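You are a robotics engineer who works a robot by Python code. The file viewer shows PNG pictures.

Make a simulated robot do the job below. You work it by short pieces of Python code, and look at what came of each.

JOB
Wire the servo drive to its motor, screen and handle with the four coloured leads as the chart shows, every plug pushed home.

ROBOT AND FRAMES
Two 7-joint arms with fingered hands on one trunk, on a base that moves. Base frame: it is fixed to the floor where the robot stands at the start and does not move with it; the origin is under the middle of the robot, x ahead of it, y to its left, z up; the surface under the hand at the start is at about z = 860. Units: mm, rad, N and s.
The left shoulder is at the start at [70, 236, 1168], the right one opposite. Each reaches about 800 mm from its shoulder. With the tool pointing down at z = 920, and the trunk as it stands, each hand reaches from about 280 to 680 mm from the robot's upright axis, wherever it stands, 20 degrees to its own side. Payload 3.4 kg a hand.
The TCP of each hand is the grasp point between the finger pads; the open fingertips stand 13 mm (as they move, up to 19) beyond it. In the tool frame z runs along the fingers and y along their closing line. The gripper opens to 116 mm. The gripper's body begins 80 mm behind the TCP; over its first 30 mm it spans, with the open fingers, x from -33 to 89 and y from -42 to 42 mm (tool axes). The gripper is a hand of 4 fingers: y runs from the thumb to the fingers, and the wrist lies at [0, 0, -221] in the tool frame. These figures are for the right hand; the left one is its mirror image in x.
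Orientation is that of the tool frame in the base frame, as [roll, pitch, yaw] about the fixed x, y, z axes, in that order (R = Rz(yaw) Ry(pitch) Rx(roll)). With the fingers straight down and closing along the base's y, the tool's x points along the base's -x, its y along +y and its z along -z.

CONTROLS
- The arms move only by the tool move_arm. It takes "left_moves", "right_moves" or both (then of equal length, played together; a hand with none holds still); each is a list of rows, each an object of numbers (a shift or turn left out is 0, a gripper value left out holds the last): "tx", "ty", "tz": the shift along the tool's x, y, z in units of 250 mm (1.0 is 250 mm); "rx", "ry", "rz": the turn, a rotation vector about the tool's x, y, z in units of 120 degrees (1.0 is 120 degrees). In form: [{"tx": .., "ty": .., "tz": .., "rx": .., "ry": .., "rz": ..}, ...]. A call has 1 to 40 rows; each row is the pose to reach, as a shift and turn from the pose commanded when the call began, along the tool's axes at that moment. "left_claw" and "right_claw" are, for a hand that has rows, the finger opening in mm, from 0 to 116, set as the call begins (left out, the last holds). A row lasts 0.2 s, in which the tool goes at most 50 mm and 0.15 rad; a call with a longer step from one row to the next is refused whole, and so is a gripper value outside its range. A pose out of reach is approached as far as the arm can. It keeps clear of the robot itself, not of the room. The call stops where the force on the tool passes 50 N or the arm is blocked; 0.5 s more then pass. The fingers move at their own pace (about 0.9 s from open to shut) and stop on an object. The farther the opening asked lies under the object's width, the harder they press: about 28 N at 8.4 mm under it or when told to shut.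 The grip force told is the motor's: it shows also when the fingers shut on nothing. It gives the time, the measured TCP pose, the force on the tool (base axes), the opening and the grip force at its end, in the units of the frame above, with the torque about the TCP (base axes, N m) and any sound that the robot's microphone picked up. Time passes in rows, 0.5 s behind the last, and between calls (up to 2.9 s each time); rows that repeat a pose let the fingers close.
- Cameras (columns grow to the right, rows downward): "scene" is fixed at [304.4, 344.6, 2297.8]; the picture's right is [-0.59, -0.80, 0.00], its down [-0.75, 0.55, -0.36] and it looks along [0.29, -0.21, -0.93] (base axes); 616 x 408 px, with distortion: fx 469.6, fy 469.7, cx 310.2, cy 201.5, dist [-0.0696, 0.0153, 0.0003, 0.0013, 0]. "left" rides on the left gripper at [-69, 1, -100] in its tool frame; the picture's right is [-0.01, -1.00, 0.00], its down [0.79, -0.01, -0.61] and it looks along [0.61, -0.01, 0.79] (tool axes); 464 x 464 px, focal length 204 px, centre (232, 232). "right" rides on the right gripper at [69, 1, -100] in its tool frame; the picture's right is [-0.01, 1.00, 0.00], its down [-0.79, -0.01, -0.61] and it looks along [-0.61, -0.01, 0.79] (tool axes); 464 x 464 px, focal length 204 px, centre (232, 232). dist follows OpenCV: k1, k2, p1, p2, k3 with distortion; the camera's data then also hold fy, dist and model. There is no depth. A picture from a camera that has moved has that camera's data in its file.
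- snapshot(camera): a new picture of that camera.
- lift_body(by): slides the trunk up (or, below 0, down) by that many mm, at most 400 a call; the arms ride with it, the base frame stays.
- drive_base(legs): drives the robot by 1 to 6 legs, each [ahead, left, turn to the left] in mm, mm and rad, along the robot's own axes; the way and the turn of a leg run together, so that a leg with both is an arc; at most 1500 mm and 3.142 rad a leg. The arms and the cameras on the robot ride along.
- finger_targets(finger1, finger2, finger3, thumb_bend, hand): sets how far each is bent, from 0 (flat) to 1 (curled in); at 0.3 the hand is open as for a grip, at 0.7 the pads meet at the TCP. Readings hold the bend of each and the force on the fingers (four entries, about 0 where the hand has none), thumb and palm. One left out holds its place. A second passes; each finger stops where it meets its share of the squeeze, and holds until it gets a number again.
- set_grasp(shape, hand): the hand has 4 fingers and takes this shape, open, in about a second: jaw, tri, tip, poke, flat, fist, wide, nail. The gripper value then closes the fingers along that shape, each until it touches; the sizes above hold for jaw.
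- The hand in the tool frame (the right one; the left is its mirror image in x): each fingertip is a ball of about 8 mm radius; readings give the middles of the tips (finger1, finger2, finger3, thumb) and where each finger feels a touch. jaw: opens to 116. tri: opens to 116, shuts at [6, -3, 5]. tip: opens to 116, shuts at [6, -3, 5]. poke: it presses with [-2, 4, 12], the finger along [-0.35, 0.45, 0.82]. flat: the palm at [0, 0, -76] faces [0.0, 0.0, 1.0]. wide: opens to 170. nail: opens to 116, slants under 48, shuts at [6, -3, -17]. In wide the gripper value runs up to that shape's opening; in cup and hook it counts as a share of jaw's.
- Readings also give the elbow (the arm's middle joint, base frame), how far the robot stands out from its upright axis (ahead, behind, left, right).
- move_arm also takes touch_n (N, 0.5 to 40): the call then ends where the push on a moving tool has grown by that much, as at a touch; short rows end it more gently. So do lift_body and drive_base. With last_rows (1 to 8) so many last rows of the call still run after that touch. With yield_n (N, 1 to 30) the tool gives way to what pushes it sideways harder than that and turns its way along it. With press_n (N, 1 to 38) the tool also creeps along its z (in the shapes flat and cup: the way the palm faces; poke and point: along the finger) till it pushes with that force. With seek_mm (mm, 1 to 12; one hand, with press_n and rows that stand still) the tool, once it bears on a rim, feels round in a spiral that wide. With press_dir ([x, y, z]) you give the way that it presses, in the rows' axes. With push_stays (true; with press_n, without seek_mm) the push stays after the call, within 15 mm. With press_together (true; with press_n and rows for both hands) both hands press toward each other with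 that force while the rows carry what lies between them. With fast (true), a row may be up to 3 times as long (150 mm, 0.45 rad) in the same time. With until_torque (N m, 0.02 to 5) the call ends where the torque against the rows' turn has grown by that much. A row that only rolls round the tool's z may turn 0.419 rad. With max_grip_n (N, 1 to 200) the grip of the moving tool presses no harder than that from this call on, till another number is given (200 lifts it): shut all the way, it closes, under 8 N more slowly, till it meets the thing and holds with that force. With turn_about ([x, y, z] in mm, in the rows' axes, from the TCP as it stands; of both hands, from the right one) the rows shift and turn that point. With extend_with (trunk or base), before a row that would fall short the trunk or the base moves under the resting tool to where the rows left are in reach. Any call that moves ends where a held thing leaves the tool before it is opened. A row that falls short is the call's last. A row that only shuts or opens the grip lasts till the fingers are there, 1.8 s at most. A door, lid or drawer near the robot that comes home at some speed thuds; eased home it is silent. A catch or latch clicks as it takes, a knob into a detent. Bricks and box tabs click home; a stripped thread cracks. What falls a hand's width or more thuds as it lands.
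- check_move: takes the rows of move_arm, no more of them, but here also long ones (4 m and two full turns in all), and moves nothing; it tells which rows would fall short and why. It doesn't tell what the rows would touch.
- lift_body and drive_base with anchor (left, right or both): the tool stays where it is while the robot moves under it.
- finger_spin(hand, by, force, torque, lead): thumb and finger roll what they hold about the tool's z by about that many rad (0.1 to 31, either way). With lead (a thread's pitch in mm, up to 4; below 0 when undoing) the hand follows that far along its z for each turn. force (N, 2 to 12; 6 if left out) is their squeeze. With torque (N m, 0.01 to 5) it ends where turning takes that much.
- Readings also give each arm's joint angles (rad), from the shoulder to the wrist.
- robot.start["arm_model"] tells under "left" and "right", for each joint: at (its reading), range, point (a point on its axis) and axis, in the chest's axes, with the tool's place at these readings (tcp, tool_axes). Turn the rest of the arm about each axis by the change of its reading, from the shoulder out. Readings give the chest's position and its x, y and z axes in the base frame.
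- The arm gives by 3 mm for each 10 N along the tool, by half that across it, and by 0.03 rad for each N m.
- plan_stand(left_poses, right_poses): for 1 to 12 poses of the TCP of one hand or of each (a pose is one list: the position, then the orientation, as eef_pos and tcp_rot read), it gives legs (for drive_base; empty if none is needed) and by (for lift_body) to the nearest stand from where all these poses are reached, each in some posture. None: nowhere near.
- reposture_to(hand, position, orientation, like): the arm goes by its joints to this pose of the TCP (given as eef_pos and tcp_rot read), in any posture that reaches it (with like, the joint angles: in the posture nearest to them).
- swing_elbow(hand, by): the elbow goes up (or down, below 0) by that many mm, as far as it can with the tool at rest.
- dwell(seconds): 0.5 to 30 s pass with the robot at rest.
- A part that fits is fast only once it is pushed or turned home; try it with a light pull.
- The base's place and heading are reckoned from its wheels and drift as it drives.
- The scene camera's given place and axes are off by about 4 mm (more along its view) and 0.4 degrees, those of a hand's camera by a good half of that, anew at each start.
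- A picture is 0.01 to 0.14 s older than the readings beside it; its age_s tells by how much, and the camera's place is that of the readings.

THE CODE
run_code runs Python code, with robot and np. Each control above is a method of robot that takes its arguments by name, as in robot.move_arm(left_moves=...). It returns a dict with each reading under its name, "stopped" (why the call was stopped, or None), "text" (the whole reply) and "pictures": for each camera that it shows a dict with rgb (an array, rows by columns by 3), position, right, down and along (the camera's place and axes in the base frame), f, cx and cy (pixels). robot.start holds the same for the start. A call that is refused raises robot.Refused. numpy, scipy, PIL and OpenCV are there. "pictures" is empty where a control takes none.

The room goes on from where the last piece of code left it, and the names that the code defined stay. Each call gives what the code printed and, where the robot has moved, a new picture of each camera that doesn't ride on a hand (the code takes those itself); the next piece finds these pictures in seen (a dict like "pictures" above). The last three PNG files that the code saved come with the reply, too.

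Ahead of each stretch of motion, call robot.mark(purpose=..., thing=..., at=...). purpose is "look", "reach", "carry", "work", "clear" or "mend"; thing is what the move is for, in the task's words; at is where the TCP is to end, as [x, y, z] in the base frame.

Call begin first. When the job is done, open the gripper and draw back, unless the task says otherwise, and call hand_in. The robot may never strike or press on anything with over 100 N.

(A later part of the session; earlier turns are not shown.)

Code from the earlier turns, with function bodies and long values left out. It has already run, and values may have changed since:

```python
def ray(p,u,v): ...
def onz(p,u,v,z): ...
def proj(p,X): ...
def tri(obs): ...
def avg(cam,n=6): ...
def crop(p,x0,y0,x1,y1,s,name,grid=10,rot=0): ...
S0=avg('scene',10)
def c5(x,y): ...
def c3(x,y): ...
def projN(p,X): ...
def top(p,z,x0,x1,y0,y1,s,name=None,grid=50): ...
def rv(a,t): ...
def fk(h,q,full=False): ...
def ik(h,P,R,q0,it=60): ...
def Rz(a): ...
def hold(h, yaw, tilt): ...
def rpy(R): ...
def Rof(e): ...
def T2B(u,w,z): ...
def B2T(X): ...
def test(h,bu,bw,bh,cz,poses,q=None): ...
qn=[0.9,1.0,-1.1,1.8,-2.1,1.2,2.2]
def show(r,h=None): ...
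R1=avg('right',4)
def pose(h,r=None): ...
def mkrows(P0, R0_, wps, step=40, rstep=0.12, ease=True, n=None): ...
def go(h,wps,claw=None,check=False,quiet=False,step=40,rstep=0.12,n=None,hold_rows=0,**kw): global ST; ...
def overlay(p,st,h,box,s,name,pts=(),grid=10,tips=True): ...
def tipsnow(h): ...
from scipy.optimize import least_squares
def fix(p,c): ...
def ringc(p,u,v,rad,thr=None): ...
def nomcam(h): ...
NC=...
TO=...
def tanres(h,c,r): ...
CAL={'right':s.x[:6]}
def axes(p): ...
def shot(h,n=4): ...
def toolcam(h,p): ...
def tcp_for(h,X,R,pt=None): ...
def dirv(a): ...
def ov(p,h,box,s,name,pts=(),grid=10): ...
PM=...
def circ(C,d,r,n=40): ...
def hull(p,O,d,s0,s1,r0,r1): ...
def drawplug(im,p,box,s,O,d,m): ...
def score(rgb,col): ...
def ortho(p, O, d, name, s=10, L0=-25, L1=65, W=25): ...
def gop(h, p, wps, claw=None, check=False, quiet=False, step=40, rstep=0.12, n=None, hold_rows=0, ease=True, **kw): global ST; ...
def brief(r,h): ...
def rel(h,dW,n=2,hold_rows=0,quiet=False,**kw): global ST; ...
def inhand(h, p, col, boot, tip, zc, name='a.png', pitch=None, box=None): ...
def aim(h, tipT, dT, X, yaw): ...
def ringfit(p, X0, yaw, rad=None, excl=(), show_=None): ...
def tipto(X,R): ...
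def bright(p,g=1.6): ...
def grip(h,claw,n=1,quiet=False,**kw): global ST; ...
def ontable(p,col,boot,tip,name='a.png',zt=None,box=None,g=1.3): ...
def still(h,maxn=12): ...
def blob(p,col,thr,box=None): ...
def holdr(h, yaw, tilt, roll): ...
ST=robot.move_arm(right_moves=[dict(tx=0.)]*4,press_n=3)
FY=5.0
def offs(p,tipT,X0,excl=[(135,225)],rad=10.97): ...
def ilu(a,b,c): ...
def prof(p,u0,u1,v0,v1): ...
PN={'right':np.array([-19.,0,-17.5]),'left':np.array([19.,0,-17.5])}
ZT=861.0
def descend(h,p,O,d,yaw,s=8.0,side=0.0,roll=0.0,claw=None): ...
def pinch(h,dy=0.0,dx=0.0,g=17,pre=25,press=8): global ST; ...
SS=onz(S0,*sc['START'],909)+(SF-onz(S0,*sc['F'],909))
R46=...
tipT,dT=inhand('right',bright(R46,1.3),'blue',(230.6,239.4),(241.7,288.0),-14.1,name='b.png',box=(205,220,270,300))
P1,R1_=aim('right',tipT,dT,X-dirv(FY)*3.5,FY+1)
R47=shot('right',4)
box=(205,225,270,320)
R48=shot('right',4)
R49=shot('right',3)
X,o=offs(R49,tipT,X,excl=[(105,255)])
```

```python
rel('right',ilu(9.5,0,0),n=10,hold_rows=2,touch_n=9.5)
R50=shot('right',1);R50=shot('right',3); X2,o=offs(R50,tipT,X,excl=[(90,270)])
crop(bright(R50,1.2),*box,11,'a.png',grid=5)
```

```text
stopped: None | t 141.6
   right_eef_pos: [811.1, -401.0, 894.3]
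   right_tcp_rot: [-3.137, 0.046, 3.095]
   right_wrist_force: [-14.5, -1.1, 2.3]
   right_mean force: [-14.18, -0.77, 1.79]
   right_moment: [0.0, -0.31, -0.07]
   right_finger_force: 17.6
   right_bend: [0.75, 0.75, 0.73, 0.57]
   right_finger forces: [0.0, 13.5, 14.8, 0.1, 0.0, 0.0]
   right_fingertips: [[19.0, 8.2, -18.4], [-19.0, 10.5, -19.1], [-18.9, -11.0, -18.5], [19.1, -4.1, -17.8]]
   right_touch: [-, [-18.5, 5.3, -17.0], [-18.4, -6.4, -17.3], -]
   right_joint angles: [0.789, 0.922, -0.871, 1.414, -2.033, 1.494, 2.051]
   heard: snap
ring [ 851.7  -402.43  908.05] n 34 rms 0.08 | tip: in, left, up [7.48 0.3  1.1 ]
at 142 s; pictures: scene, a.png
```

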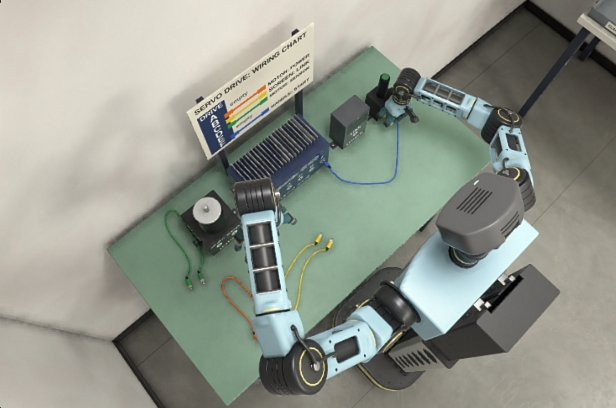

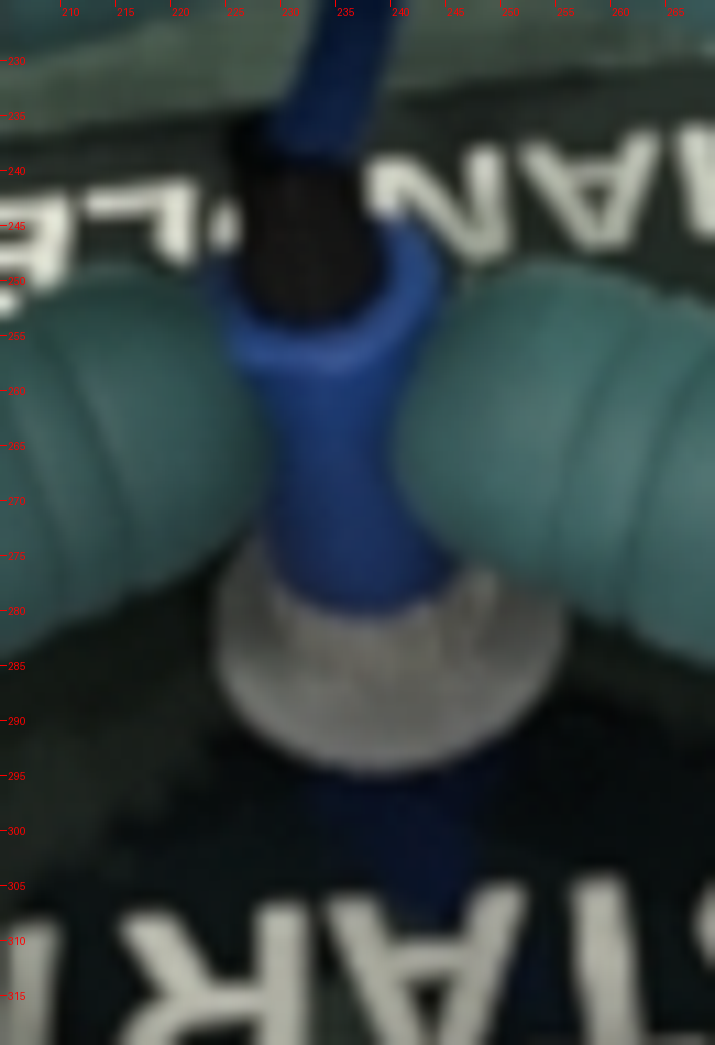

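```python
def seq(h,ds,**kw):
    global ST
    P,R=pose(h); rows=[]
    for dW in ds:
        t=R.T@np.array(dW,float)/250; rows.append(dict(tx=float(t[0]),ty=float(t[1]),tz=float(t[2])))
    ST=robot.move_arm(**{h+'_moves':rows},**kw); brief(ST,h); return ST
seq('right',[ilu(a,0,0) for a in (1.0,1.0,1.0,-2,-5,-7.6,-7.6,-7.6,-7.6)])
R51=shot('right',1);R51=shot('right',3)
crop(bright(R51,1.2),*box,11,'a.png',grid=5)
```

```text
stopped: None | t 143.5
   right_eef_pos: [809.7, -401.7, 894.3]
   right_tcp_rot: [-3.14, 0.042, 3.096]
   right_wrist_force: [2.3, -0.1, 1.8]
   right_mean force: [1.45, 0.38, 2.03]
   right_moment: [-0.06, 0.05, 0.0]
   right_finger_force: 17.0
   right_bend: [0.75, 0.75, 0.73, 0.57]
   right_finger forces: [0.0, 13.0, 13.6, 0.0, 0.1, 0.0]
   right_fingertips: [[19.2, 8.3, -17.2], [-19.0, 10.5, -19.1], [-18.5, -11.7, -19.2], [19.1, -4.1, -17.8]]
   right_touch: [-, [-18.8, 5.1, -17.7], [-17.9, -6.2, -17.1], -]
   right_joint angles: [0.777, 0.941, -0.866, 1.443, -2.026, 1.494, 2.061]
at 144 s; pictures: scene, a.png
```

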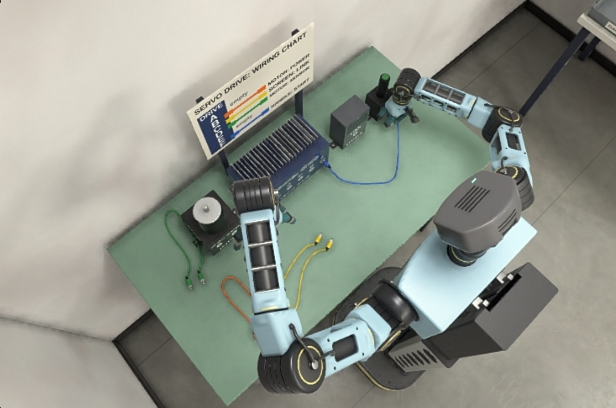

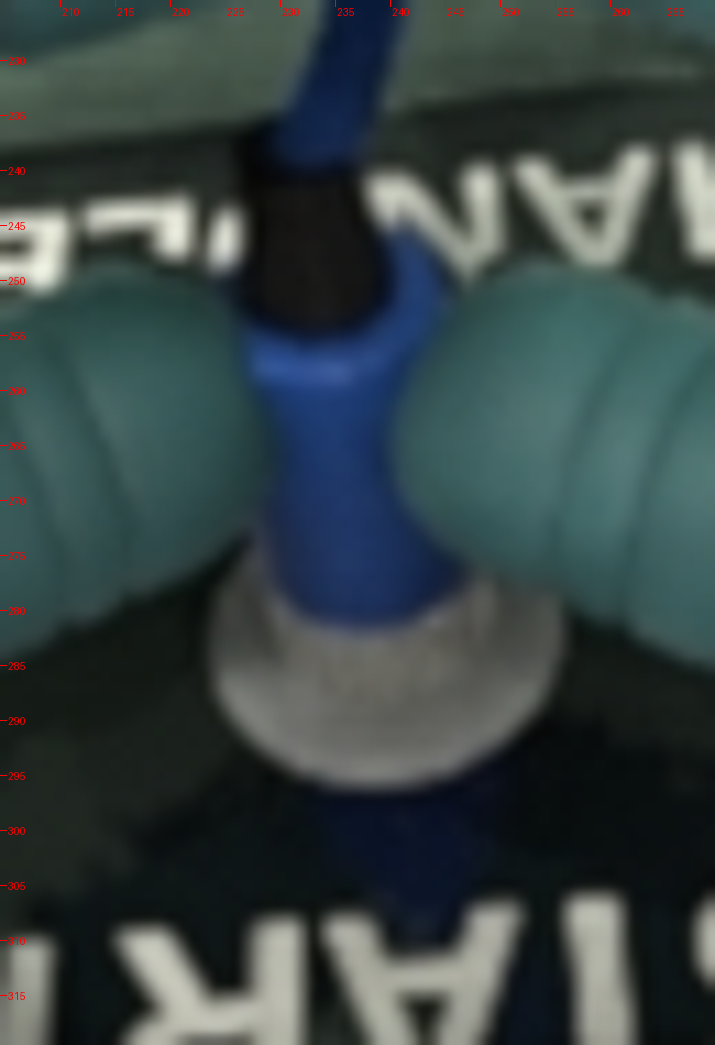

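```python
robot.mark(purpose='clear',thing='blue plug in socket START',at=[700,-470,1080])
grip('right',34,n=1,max_grip_n=200,quiet=True)
R52=shot('right',1);R52=shot('right',3)
X2,o=offs(R52,tipT,X,excl=[(115,245)])
im=crop(bright(R52,1.2),*box,11,'a.png',grid=5); drawplug(im,R52,box,11,X2-dirv(FY)*27.2,dirv(FY),PM['blue']); im.save('a.png')
def test2(h,bu,bw,bh,cz,poses,q):
    Rb=Rz(np.radians(bh)); out=[]
    for n,u,w,z,yaw in poses:
        R=hold(h,yaw,0); P=np.array([u,w,z])-R@PN[h]
        P=Rb.T@(P-[bu,bw,cz]); R=Rb.T@R
        q,e=ik(h,P,R,q); el=Rb@fk(h,q,True)[2][3]+[bu,bw,cz]
        print(' ',n,q,round(e,1),el.round())
    return q
Y=[('y1',614,0,870,-72),('C',790,-39,912,0),('y2',578,-12,870,-72),('LINK',790,-332,912,0)]
for b in [(257,-108,0,1256),(300,-200,0,1256),(330,-220,0,1256),(300,-130,-20,1256),(290,-300,0,1256)]:
    print(b); test2('left',*b,Y,qn)
GG=[('g1',785,352,870,170),('mid',700,300,930,-90),('SENS',790,186,912,0),('mid',700,300,930,-90),('g2',796,392,870,170),('mid',700,300,930,-90),('D',790,-88,912,0),('mid',650,300,930,-90),('o1',525,345,870,180),('mid',650,300,930,-90),('POWER',790,246,912,0),('B',790,9,912,0)]
for b in [(257,-108,0,1256),(290,-20,0,1256),(270,30,0,1256)]:
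    print(b); test2('left',*b,GG,[1.3,1,-1.6,1.2,-1.4,1.6,-1.3])
print(ST['left_eef_pos'],ST['left_joint angles'],B2T([262,-87.5,0]))
```

```text
ring [ 850.74 -401.21  909.28] n 45 rms 0.08 | tip: in, left, up [ 5.89 -0.13 -0.68]
(257, -108, 0, 1256)
  y1 [ 1.11  0.77 -1.7   2.03 -2.07  1.34  1.65] 0.0 [ 517.  297. 1158.]
  C [ 1.29  0.33 -1.61  1.28 -1.79  1.37  2.54] 0.0 [ 581.  190. 1182.]
  y2 [ 1.09  0.76 -1.73  2.13 -2.14  1.36  1.77] 0.0 [ 515.  295. 1152.]
  LINK [ 1.25 -0.32 -1.56  0.4  -1.87  1.39  2.59] 280.1 [ 562.   15. 1177.]
(300, -200, 0, 1256)
  y1 [ 0.84  1.15 -1.48  2.24 -2.17  1.31  1.47] 0.0 [ 471.  274. 1167.]
  C [ 1.19  0.7  -1.52  1.65 -1.87  1.4   2.54] 0.0 [ 579.  190. 1175.]
  y2 [ 0.8   1.17 -1.53  2.35 -2.26  1.33  1.58] 0.0 [ 463.  276. 1165.]
  LINK [ 1.26 -0.36 -1.63  0.67 -1.8   1.38  2.63] 0.0 [ 601.  -87. 1180.]
(330, -220, 0, 1256)
  y1 [ 0.68  1.27 -1.38  2.34 -2.23  1.28  1.45] 0.0 [ 468.  269. 1177.]
  C [ 1.11  0.82 -1.45  1.8  -1.92  1.43  2.56] 0.0 [ 584.  196. 1168.]
  y2 [ 0.63  1.29 -1.43  2.44 -2.34  1.29  1.56] 0.0 [ 460.  271. 1176.]
  LINK [ 1.23 -0.17 -1.6   1.04 -1.87  1.43  2.81] 0.0 [ 647.  -59. 1168.]
(300, -130, -20, 1256)
  y1 [ 0.45  1.36 -1.26  2.45 -2.34  1.26  1.84] 0.0 [ 575.  299. 1186.]
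  C [ 0.8   1.03 -1.12  1.95 -2.    1.49  2.77] 0.0 [ 637.  233. 1151.]
  y2 [ 0.41  1.32 -1.31  2.49 -2.46  1.32  1.95] 21.6 [ 573.  295. 1172.]
  LINK [ 1.23  0.   -1.51  0.98 -1.89  1.43  2.91] 0.0 [ 677.  -47. 1167.]
(290, -300, 0, 1256)
  y1 [ 0.62  1.42 -1.23  2.17 -2.05  1.16  1.14] 0.0 [ 404.  202. 1207.]
  C [ 1.16  0.92 -1.47  1.63 -1.83  1.36  2.29] 0.0 [ 531.  136. 1185.]
  y2 [ 0.6   1.48 -1.3   2.29 -2.13  1.12  1.24] 0.0 [ 392.  205. 1219.]
  LINK [ 1.26  0.07 -1.6   1.17 -1.83  1.41  2.7 ] 0.0 [ 619.  -74. 1173.]
(257, -108, 0, 1256)
  g1 [ 1.17  0.79 -1.49  0.74 -1.61  1.23 -1.81] 0.0 [ 520.  302. 1176.]
  mid [ 1.09  1.31 -1.38  1.62 -1.71  1.31  0.32] 0.0 [ 414.  384. 1216.]
  SENS [ 1.23  0.88 -1.52  1.44 -1.76  1.33  2.14] 0.0 [ 509.  321. 1193.]
  mid [ 1.1   1.31 -1.39  1.62 -1.71  1.31  0.32] 0.0 [ 414.  384. 1217.]
  g2 [ 1.19  0.62 -1.44  0.31 -1.58  1.25 -2.08] 6.6 [ 547.  264. 1171.]
  mid [ 1.09  1.31 -1.37  1.62 -1.71  1.31  0.32] 0.0 [ 414.  384. 1216.]
  D [ 1.3   0.17 -1.62  1.15 -1.78  1.37  2.57] 0.0 [ 588.  147. 1181.]
  mid [ 0.98  1.48 -1.33  1.83 -1.72  1.25  0.37] 0.0 [ 372.  397. 1233.]
  o1 [ 0.45  1.74 -1.19  2.01 -1.76  0.85 -1.19] 0.0 [ 325.  401. 1278.]
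  mid [ 0.71  1.46 -1.04  1.83 -1.74  1.28  0.37] 0.0 [ 370.  397. 1226.]
  POWER [ 1.19  0.97 -1.46  1.37 -1.74  1.33  1.98] 0.0 [ 490.  337. 1193.]
  B [ 1.29  0.48 -1.6   1.37 -1.79  1.36  2.49] 0.0 [ 570.  227. 1184.]
(290, -20, 0, 1256)
  g1 [ 1.14  0.93 -1.51  1.26 -1.73  1.22 -1.4 ] 0.0 [ 527.  418. 1182.]
  mid [ 1.07  1.3  -1.39  1.92 -1.8   1.33  0.64] 0.0 [ 448.  471. 1213.]
  SENS [ 1.2   0.8  -1.52  1.63 -1.84  1.38  2.42] 0.0 [ 555.  391. 1182.]
  mid [ 1.09  1.3  -1.41  1.92 -1.8   1.33  0.64] 0.0 [ 448.  471. 1214.]
  g2 [ 1.14  0.92 -1.49  1.1  -1.69  1.22 -1.55] 0.0 [ 530.  415. 1180.]
  mid [ 1.07  1.3  -1.39  1.92 -1.8   1.33  0.64] 0.0 [ 448.  471. 1213.]
  D [ 1.27 -0.07 -1.62  1.02 -1.81  1.39  2.69] 0.0 [ 616.  167. 1176.]
  mid [ 0.98  1.45 -1.37  2.12 -1.84  1.28  0.7 ] 0.0 [ 411.  483. 1227.]
  o1 [ 0.41  1.71 -1.21  2.29 -2.06  0.91 -0.79] 0.0 [ 362.  490. 1271.]
  mid [ 0.72  1.44 -1.1   2.12 -1.85  1.31  0.69] 0.0 [ 408.  483. 1219.]
  POWER [ 1.16  0.93 -1.46  1.63 -1.83  1.36  2.28] 0.0 [ 529.  418. 1185.]
  B [ 1.26  0.28 -1.59  1.37 -1.84  1.41  2.68] 0.0 [ 614.  264. 1173.]
(270, 30, 0, 1256)
  g1 [ 1.19  0.8  -1.56  1.21 -1.73  1.23 -1.32] 0.0 [ 533.  442. 1178.]
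  mid [ 1.18  1.14 -1.5   1.88 -1.81  1.35  0.76] 0.0 [ 467.  502. 1206.]
  SENS [ 1.25  0.62 -1.57  1.49 -1.81  1.37  2.47] 0.0 [ 565.  400. 1183.]
  mid [ 1.2   1.14 -1.52  1.88 -1.81  1.35  0.76] 0.0 [ 468.  502. 1207.]
  g2 [ 1.18  0.8  -1.53  1.07 -1.69  1.23 -1.46] 0.0 [ 533.  441. 1178.]
  mid [ 1.18  1.14 -1.5   1.88 -1.81  1.35  0.76] 0.0 [ 467.  502. 1206.]
  D [ 1.27 -0.38 -1.61  0.43 -1.76  1.36  2.46] 48.6 [ 569.  137. 1183.]
  mid [ 1.1   1.28 -1.47  2.09 -1.86  1.34  0.84] 0.0 [ 433.  519. 1212.]
  o1 [ 0.56  1.53 -1.28  2.31 -2.13  1.09 -0.66] 0.0 [ 365.  537. 1228.]
  mid [ 0.99  1.27 -1.34  2.09 -1.88  1.37  0.83] 0.0 [ 430.  518. 1203.]
  POWER [ 1.23  0.77 -1.54  1.53 -1.81  1.36  2.35] 0.0 [ 542.  435. 1186.]
  B [ 1.29  0.06 -1.63  1.09 -1.78  1.38  2.63] 0.0 [ 601.  254. 1180.]
[615.5, 232.4, 1289.4] [-0.117, 2.318, 0.583, 1.803, -0.747, 1.71, -1.002] [ 252.41 -112.21    0.  ]
at 145 s; pictures: scene, a.png
```

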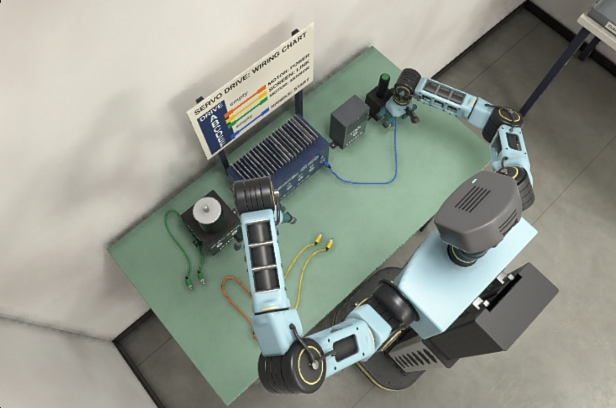

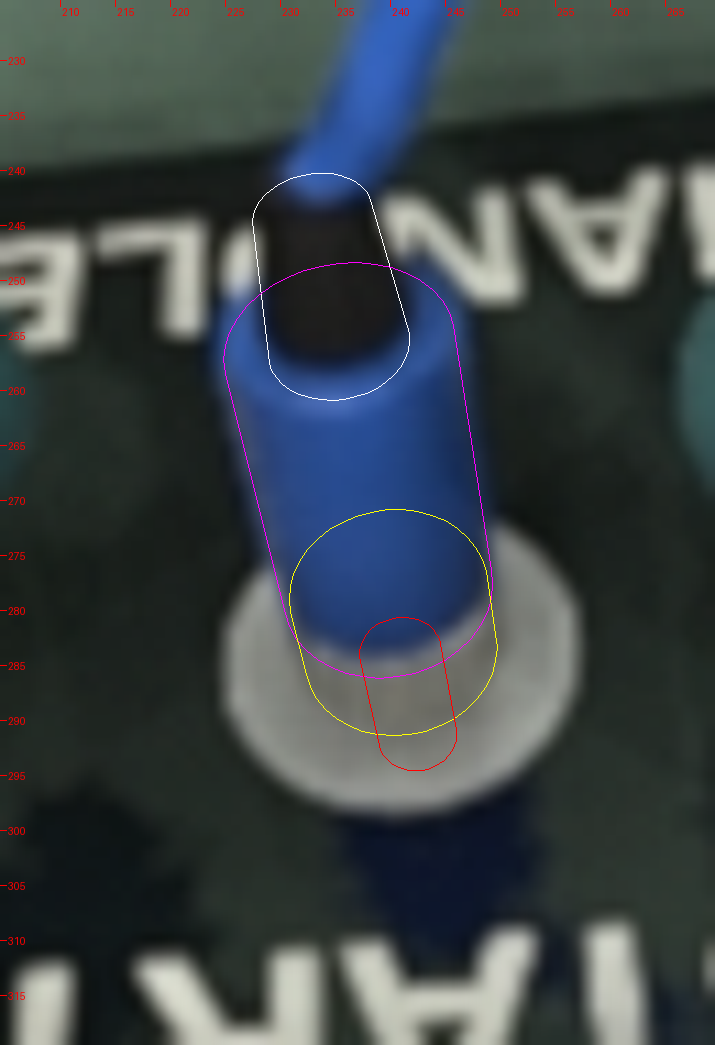

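```python
print('other table corner',onz(S0,578,19,800),onz(S0,520,117,0))
wp=[(R52['P']+[-8,0,36],R52['R']),(R52['P']+[-60,-10,85],R52['R']),(np.array([640,-440,1060.]),hold('right',10,0))]
r=gop('right',R52,wp,check=True,step=35)
if 'would fall short' not in r['text']:
    gop('right',R52,wp,step=35,quiet=True); print(ST['stopped'],ST['right_eef_pos'],ST['right_elbow'],ST['stands out'])
    S4=avg('scene',3); crop(S4,300,80,440,240,6,'a.png')
```

```text
other table corner [  761.67 -1378.64   800.  ] [  720.04 -1454.39     0.  ]
10 every row is in reach
None [639.9, -438.9, 1060.7] [369.9, -582.9, 1303.3] [477.0, 263.0, 503.0, 576.0]
at 147 s; pictures: scene, a.png
```

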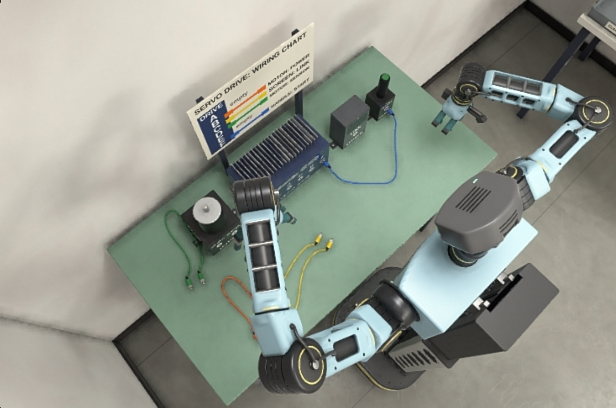

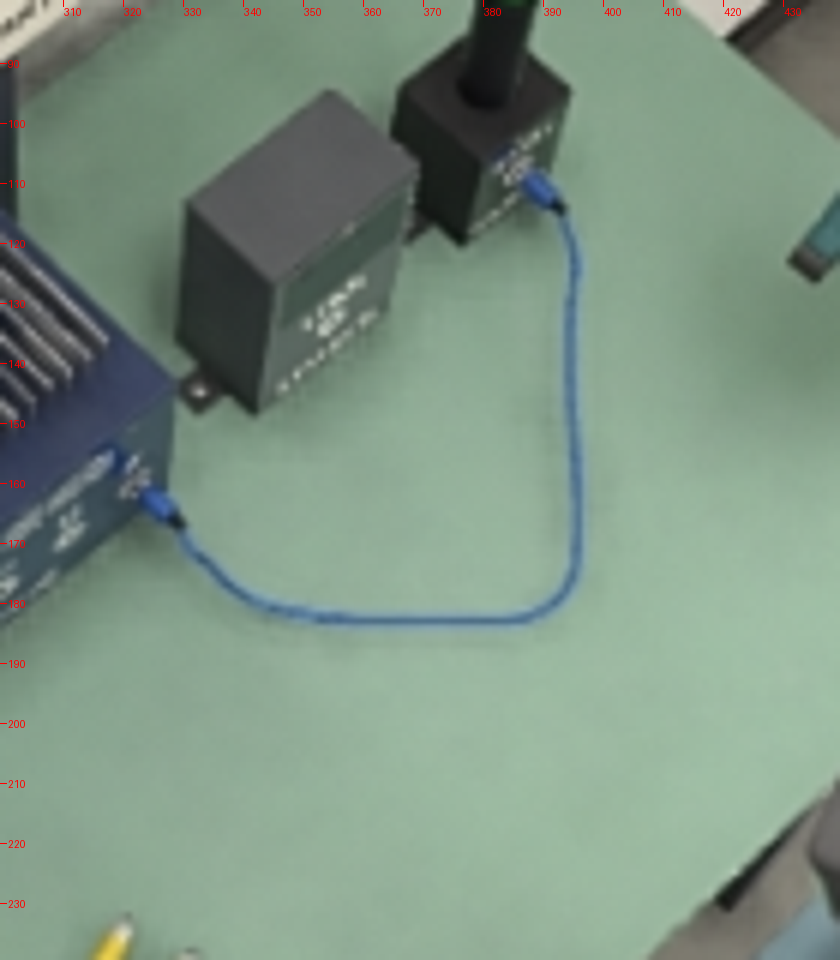

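```python
crop(S0,400,195,460,250,14,'a.png',grid=5)
for uv in [(419.3,230.3),(421,232),(424.5,230)]: print(B2T(onz(S0,*uv,0)))
print('table corner',B2T(onz(S0,1493/3,465/3,860)))
pr=shot('right',2); ov(pr,'right',(0,0,464,400),2,'b.png',grid=20)
```

```text
[ 501.38 -588.56    0.  ]
[ 489.2  -588.41    0.  ]
[ 484.47 -609.72    0.  ]
table corner [ 443.62 -651.79  860.  ]
at 147 s; pictures: a.png, b.png
```

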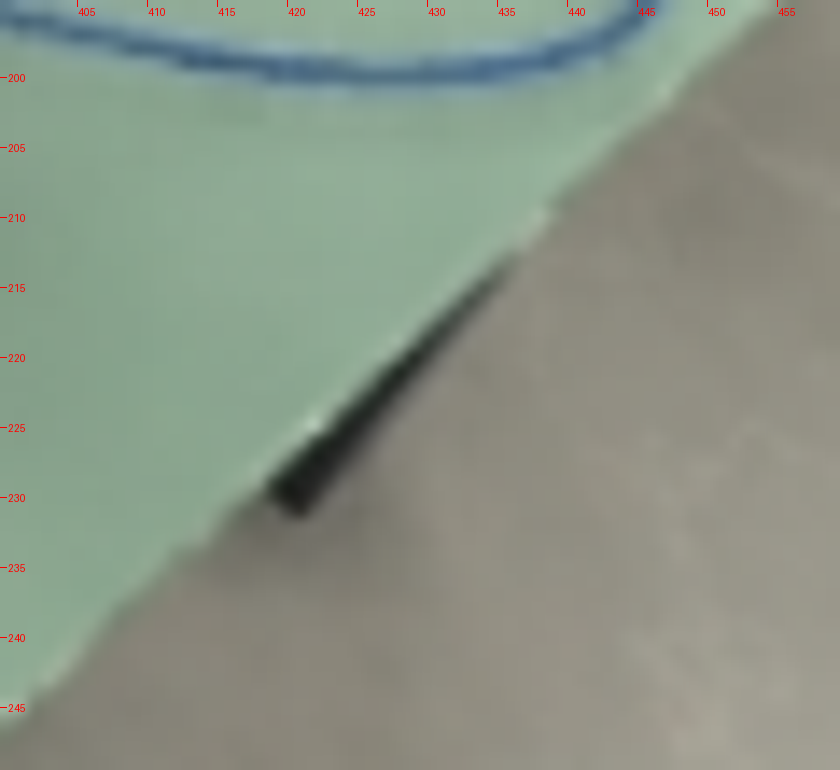

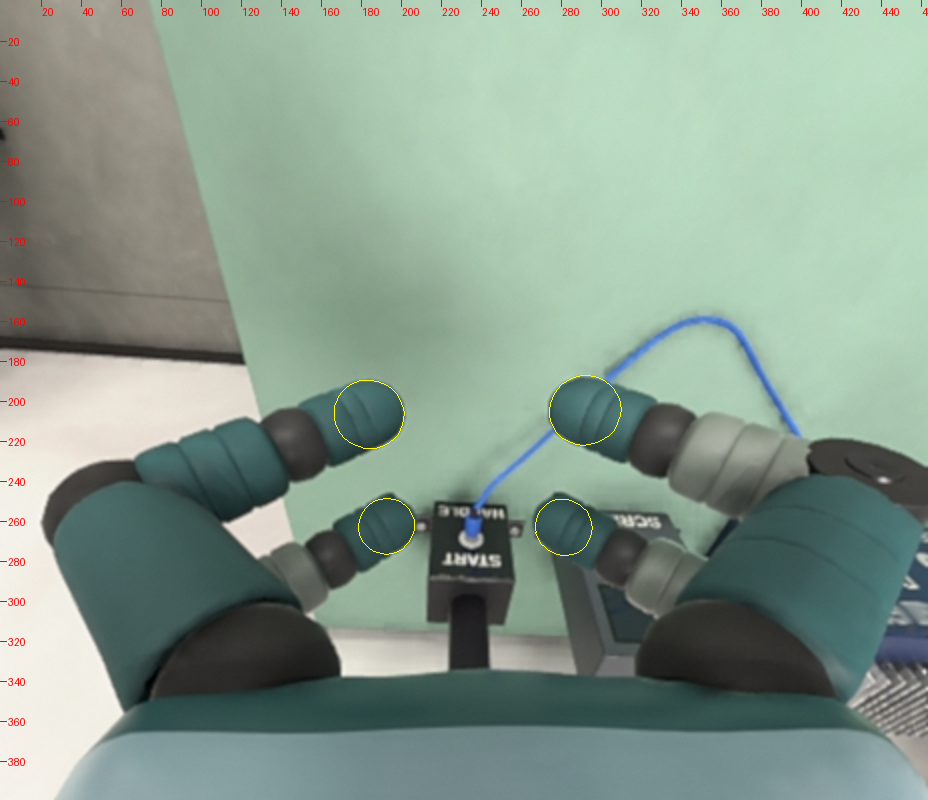

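```python
robot.mark(purpose='reach',thing='yellow lead, first plug',at=[610,80,853])
ST=robot.drive_base(legs=[[48,-148,0.0]]); print(ST['stopped'],ST['robot x, y, heading'],ST['left_eef_pos'])
ST=robot.set_grasp(shape='nail',hand='left')
L1=avg('left',4)
q1=fix(R1,CAL['right'])
top(q1,868,540,680,10,170,7,'a.png',grid=10)
crop(L1,0,0,464,400,2,'b.png',grid=20)
crop(L1,70,160,400,270,5,'c.png',grid=5)
```

```text
None [325.9, -233.1, 0.094] [679.0, 84.0, 1289.3]
at 150 s; pictures: scene, a.png, b.png, c.png
```

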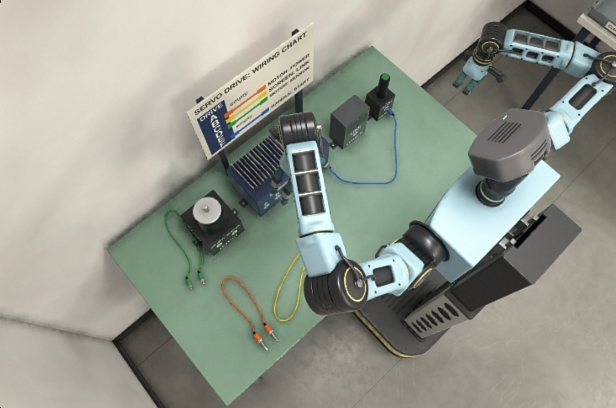

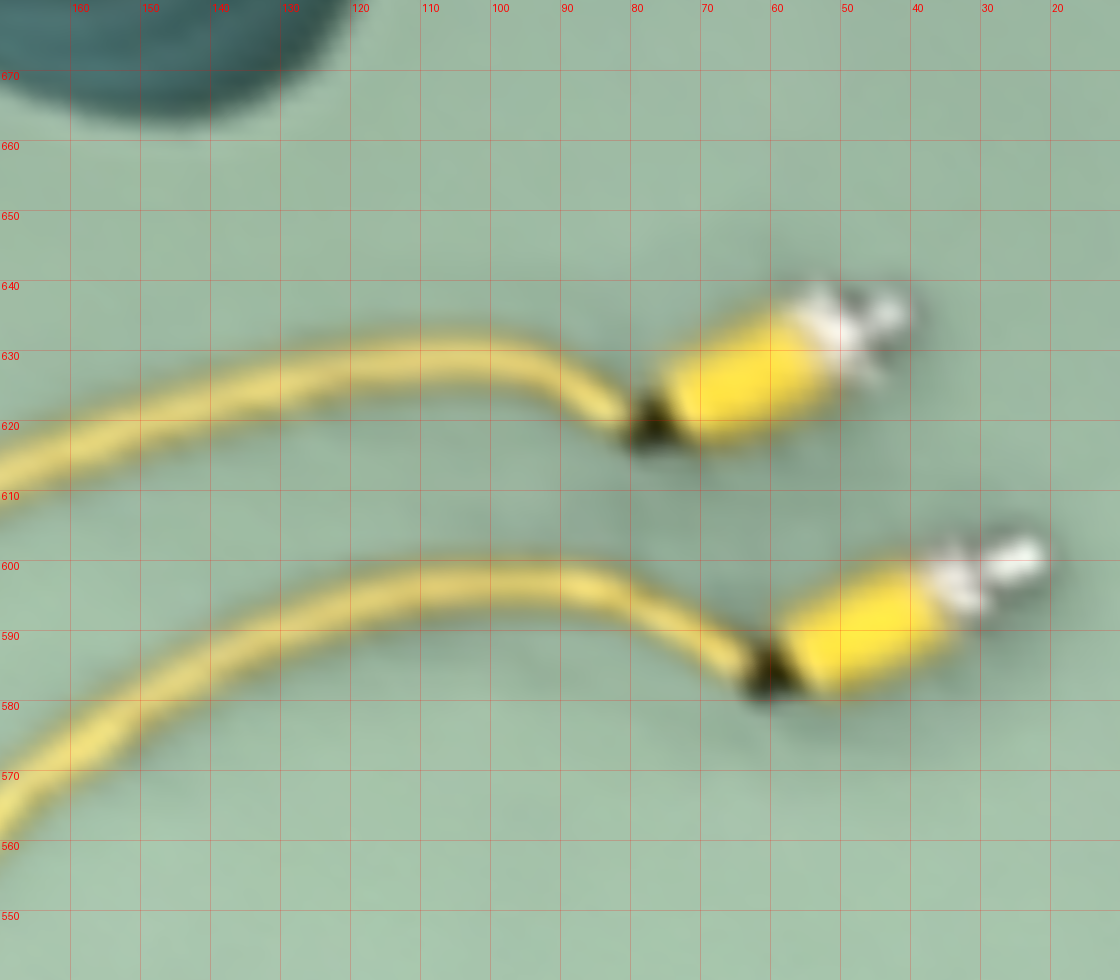

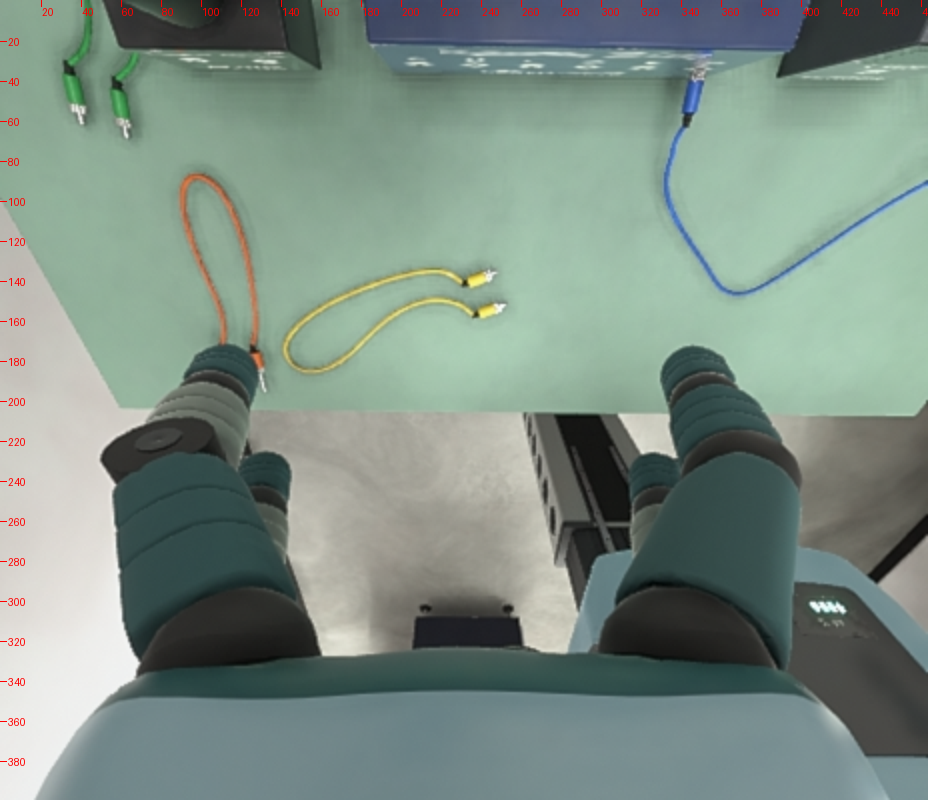

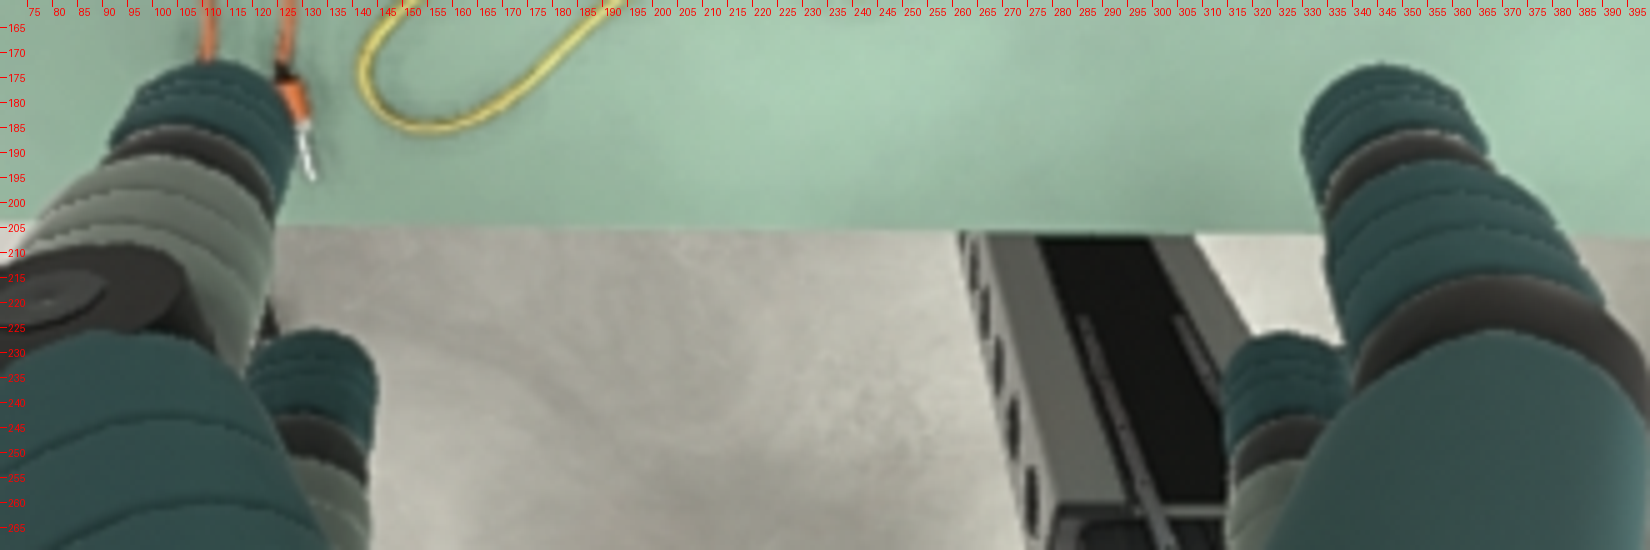

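```python
NC['left']['position']=np.array([-69.3,1.0,-100.2])
TO['left']=[([-19,66,5],'u',128.6,-1),([-19,66,5],'v',171.3,1),([-19,-66,5],'u',329.8,1),([-19,-66,5],'v',172.3,1),
 ([19,66,5],'u',145.2,-1),([19,66,5],'v',225.3,1),([19,-66,5],'u',314.3,1),([19,-66,5],'v',225.8,1)]
def calib(h):
    f=lambda x: np.r_[tanres(h,x[:6],8.0)/0.4,x[:3]/3,x[3:6]/0.005]
    s=least_squares(f,np.zeros(6)); print(s.x[:3],s.x[3:]*1000,tanres(h,s.x,8.0)); CAL[h]=s.x
calib('left')
L1=shot('left',6)
crop(L1,325,15,375,75,16,'a.png',grid=5)
top(L1,868,540,680,10,170,7,'b.png',grid=10)
Rg=holdr('left',-66,-3,-4); G=np.array([621,73,ZT+10.])+dirv(-66)*7
Pb=tcp_for('left',G+[0,0,32],Rg,PN['left'])
wp=[(np.array([660,95,1130.]),hold('left',-125,0)),(Pb+[8,6,70],hold('left',-75,0)),(Pb,Rg)]
r=gop('left',L1,wp,check=True,step=35,rstep=0.13); print(r['text'])
```

```text
[ 1.71  1.82 -1.36] [-2.08  0.11  1.47] [-0.1  -0.35  0.15 -0.33 -0.12  0.33 -0.33  0.36]
18 every row is in reach
every row is in reach
left fingertips at the last pose, as now bent (base frame): [[546.0, 74.0, 888.0], [561.0, 39.0, 886.0], [681.0, 93.0, 876.0], [666.0, 128.0, 878.0]]
at 150 s; pictures: scene, a.png, b.png
```

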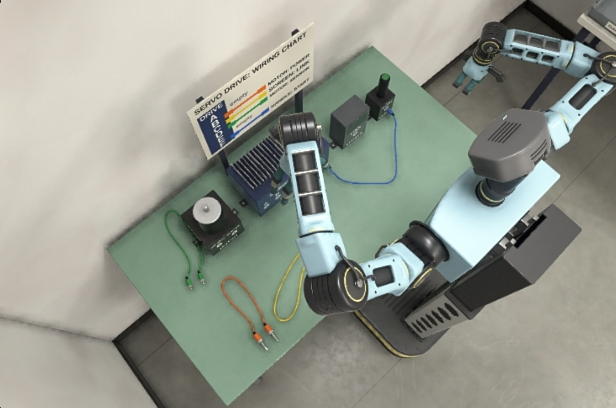

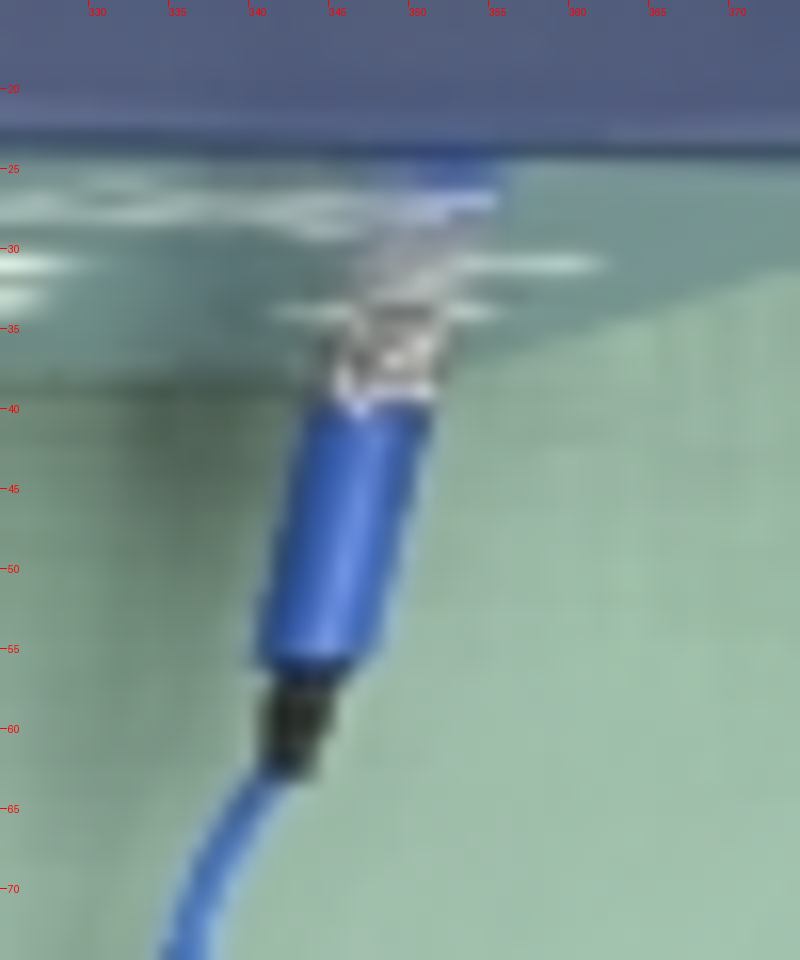

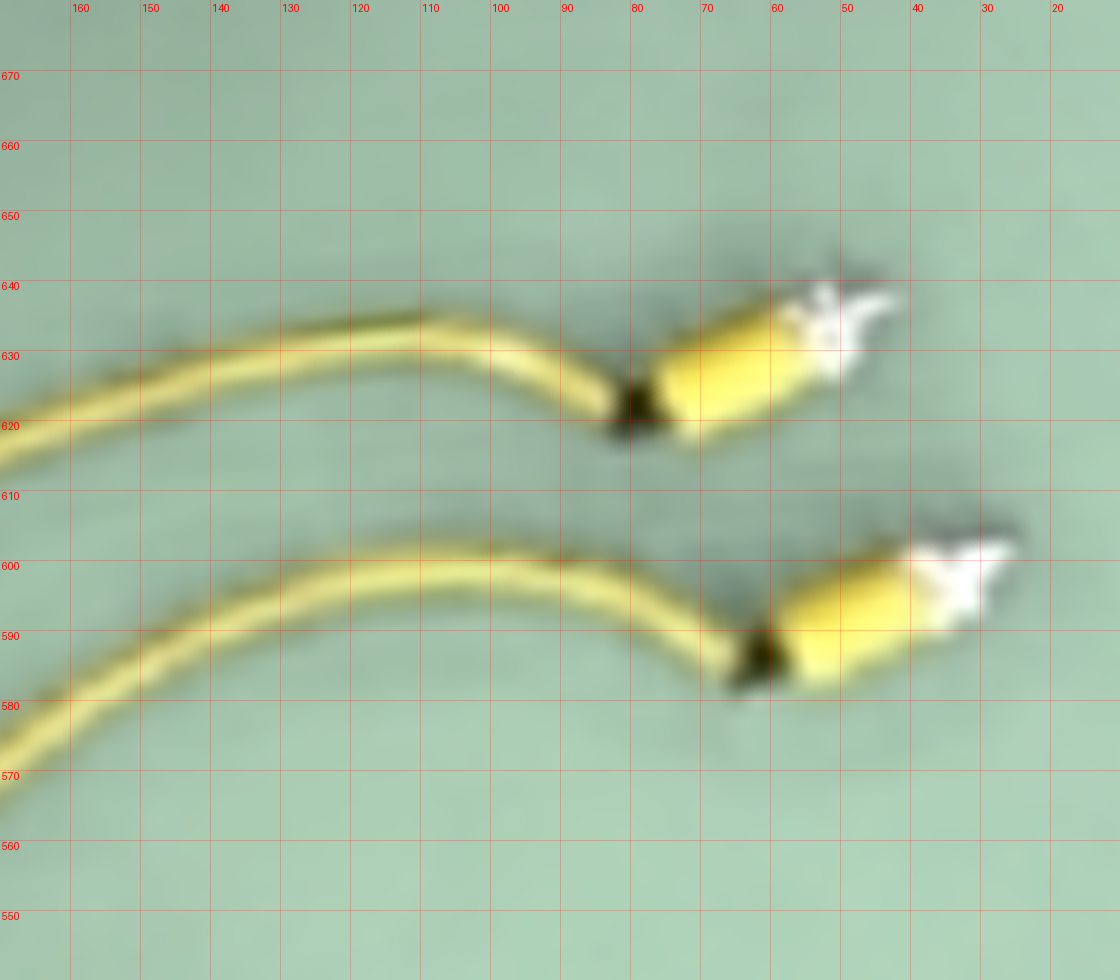

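```python
gop('left',L1,wp,step=35,rstep=0.13,claw=19); print(ST['left_elbow'])
L2=still('left',4)
ov(L2,'left',(150,130,320,300),6,'a.png',grid=5)
ov(L2,'left',(0,0,464,400),2,'b.png',grid=20)
```

```text
stopped: None | t 154.5
   left_eef_pos: [614.4, 84.1, 886.3]
   left_tcp_rot: [3.067, 0.05, -1.161]
   left_wrist_force: [0.8, 0.3, 0.1]
   left_moment: [0.0, -0.05, 0.0]
   left_finger_force: 0.1
   left_bend: [0.69, 0.69, 0.69, 0.48]
   left_finger forces: [0.0, 0.0, 0.1, 0.1, 0.0, 0.0]
   left_fingertips: [[-18.9, 18.2, -17.9], [18.9, 18.4, -18.9], [19.3, -18.2, -17.2], [-18.9, -16.3, -16.4]]
   left_joint angles: [-0.897, 2.293, 0.201, 2.236, -1.614, 0.73, 1.391]
[514.5, 223.6, 1350.6]
still after 1 8.363525
at 154 s; pictures: scene, a.png, b.png
```

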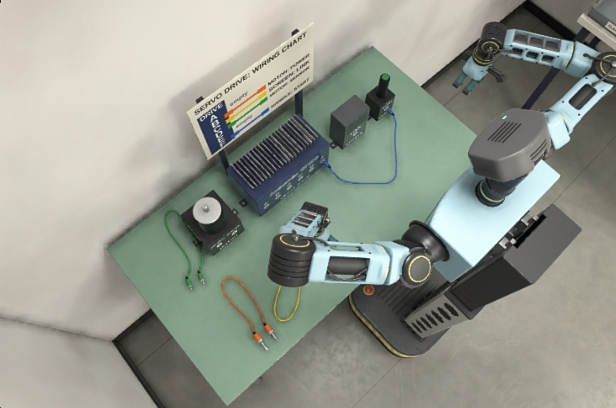

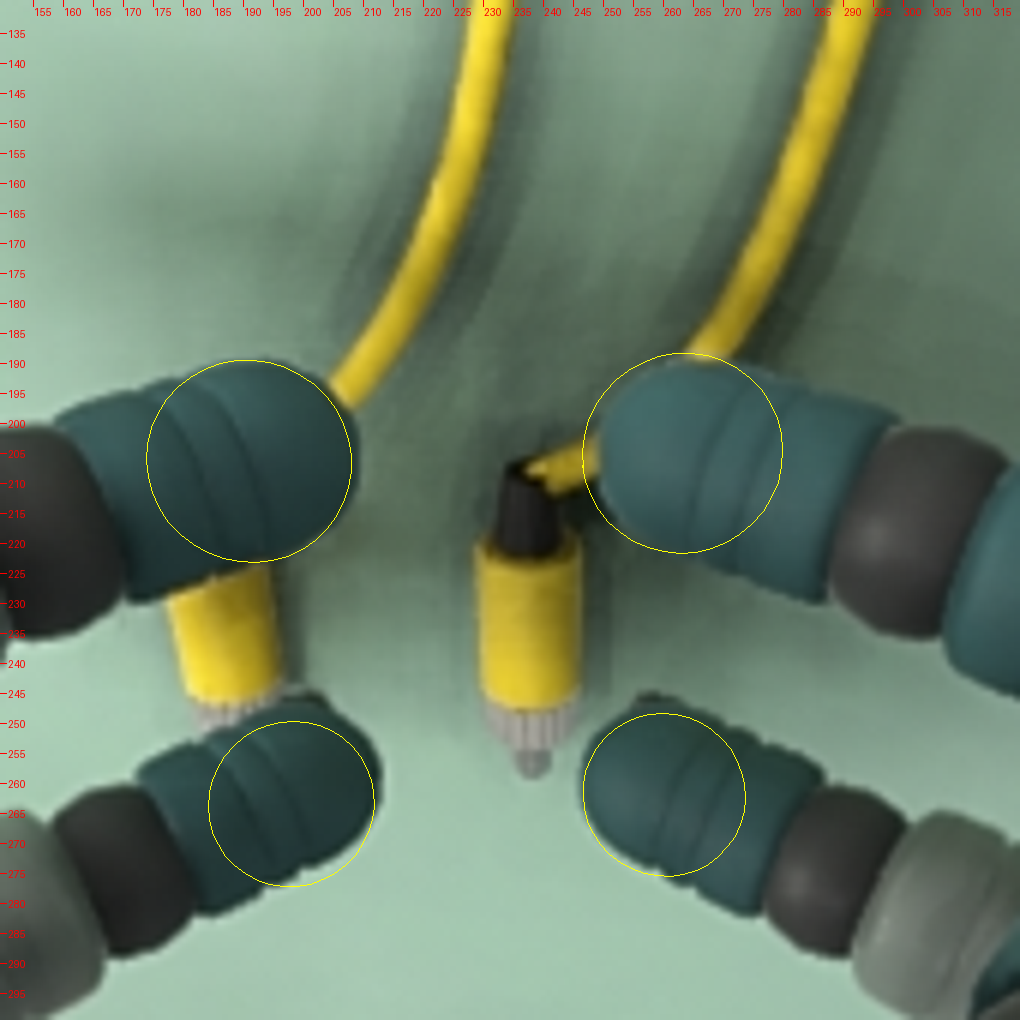

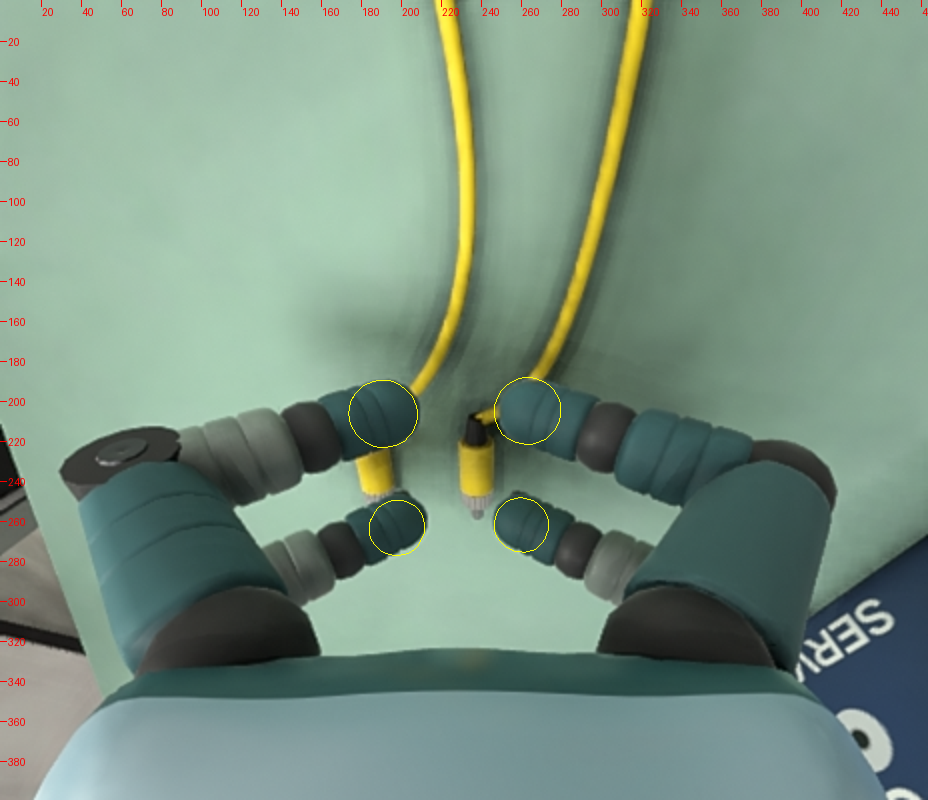

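```python
TO['left']+= [([-19,17.8,-17.8],'u',209.5,-1),([-19,17.8,-17.8],'v',188.8,1),([-19,-17.8,-17.8],'u',249.0,1),([-19,-17.8,-17.8],'v',189.3,1),([19,17.8,-17.8],'u',213.0,-1),([19,-17.8,-17.8],'u',246.6,1)]
calib('left'); L2=shot('left',4)
PM['yellow']=dict(Lb=9.7,rb=3.8,L=21,r=6.3,Lc=6.2,Lp=9,rp=2.5)
O,d,yaw=ontable(L2,'yellow',(236.3,208.3),(238.2,257.0),name='a.png',g=1.0)
top(L2,864,540,700,10,200,6,'b.png',grid=10)
SC=np.array([811.5,40,909.3]); SL=np.array([838,-253,909.3])
for S_ in (SC,SL):
    R_=hold('left',5,0); P_=tcp_for('left',S_-dirv(5)*20,R_,PN['left'])
    r=gop('left',L2,[(P_-dirv(5)*50,R_),(P_,R_)],check=True)
```

```text
[ 1.7   1.95 -1.39] [-1.35  0.02  1.69] [-0.13 -0.37  0.15 -0.39 -0.15  0.31 -0.31  0.31  0.22  0.12  0.4   0.02 -0.05 -0.3 ]
rear [624.34  73.42 867.3 ] yaw -63.1 len 44.6 model 45.9
14 left hand would fall short: row 14 (row 14: joint 1, 2 at its end (1 is at the shoulder); short by 7.0 mm and 0.0 rad; another posture of the arm reaches the last pose; with extend_with the robot looks for a place from which the rows are in reach)
14 left hand would fall short: row 5, 6, 7, 8, 9, 10, 11, 12, 13, 14 (row 5: joint 1, 2 at its end (1 is at the shoulder); short by 19.0 mm and 0.07 rad; another posture of the arm reaches the last pose; with extend_with the robot looks for a place from which the rows are in reach)
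at 154 s; pictures: scene, a.png, b.png
```

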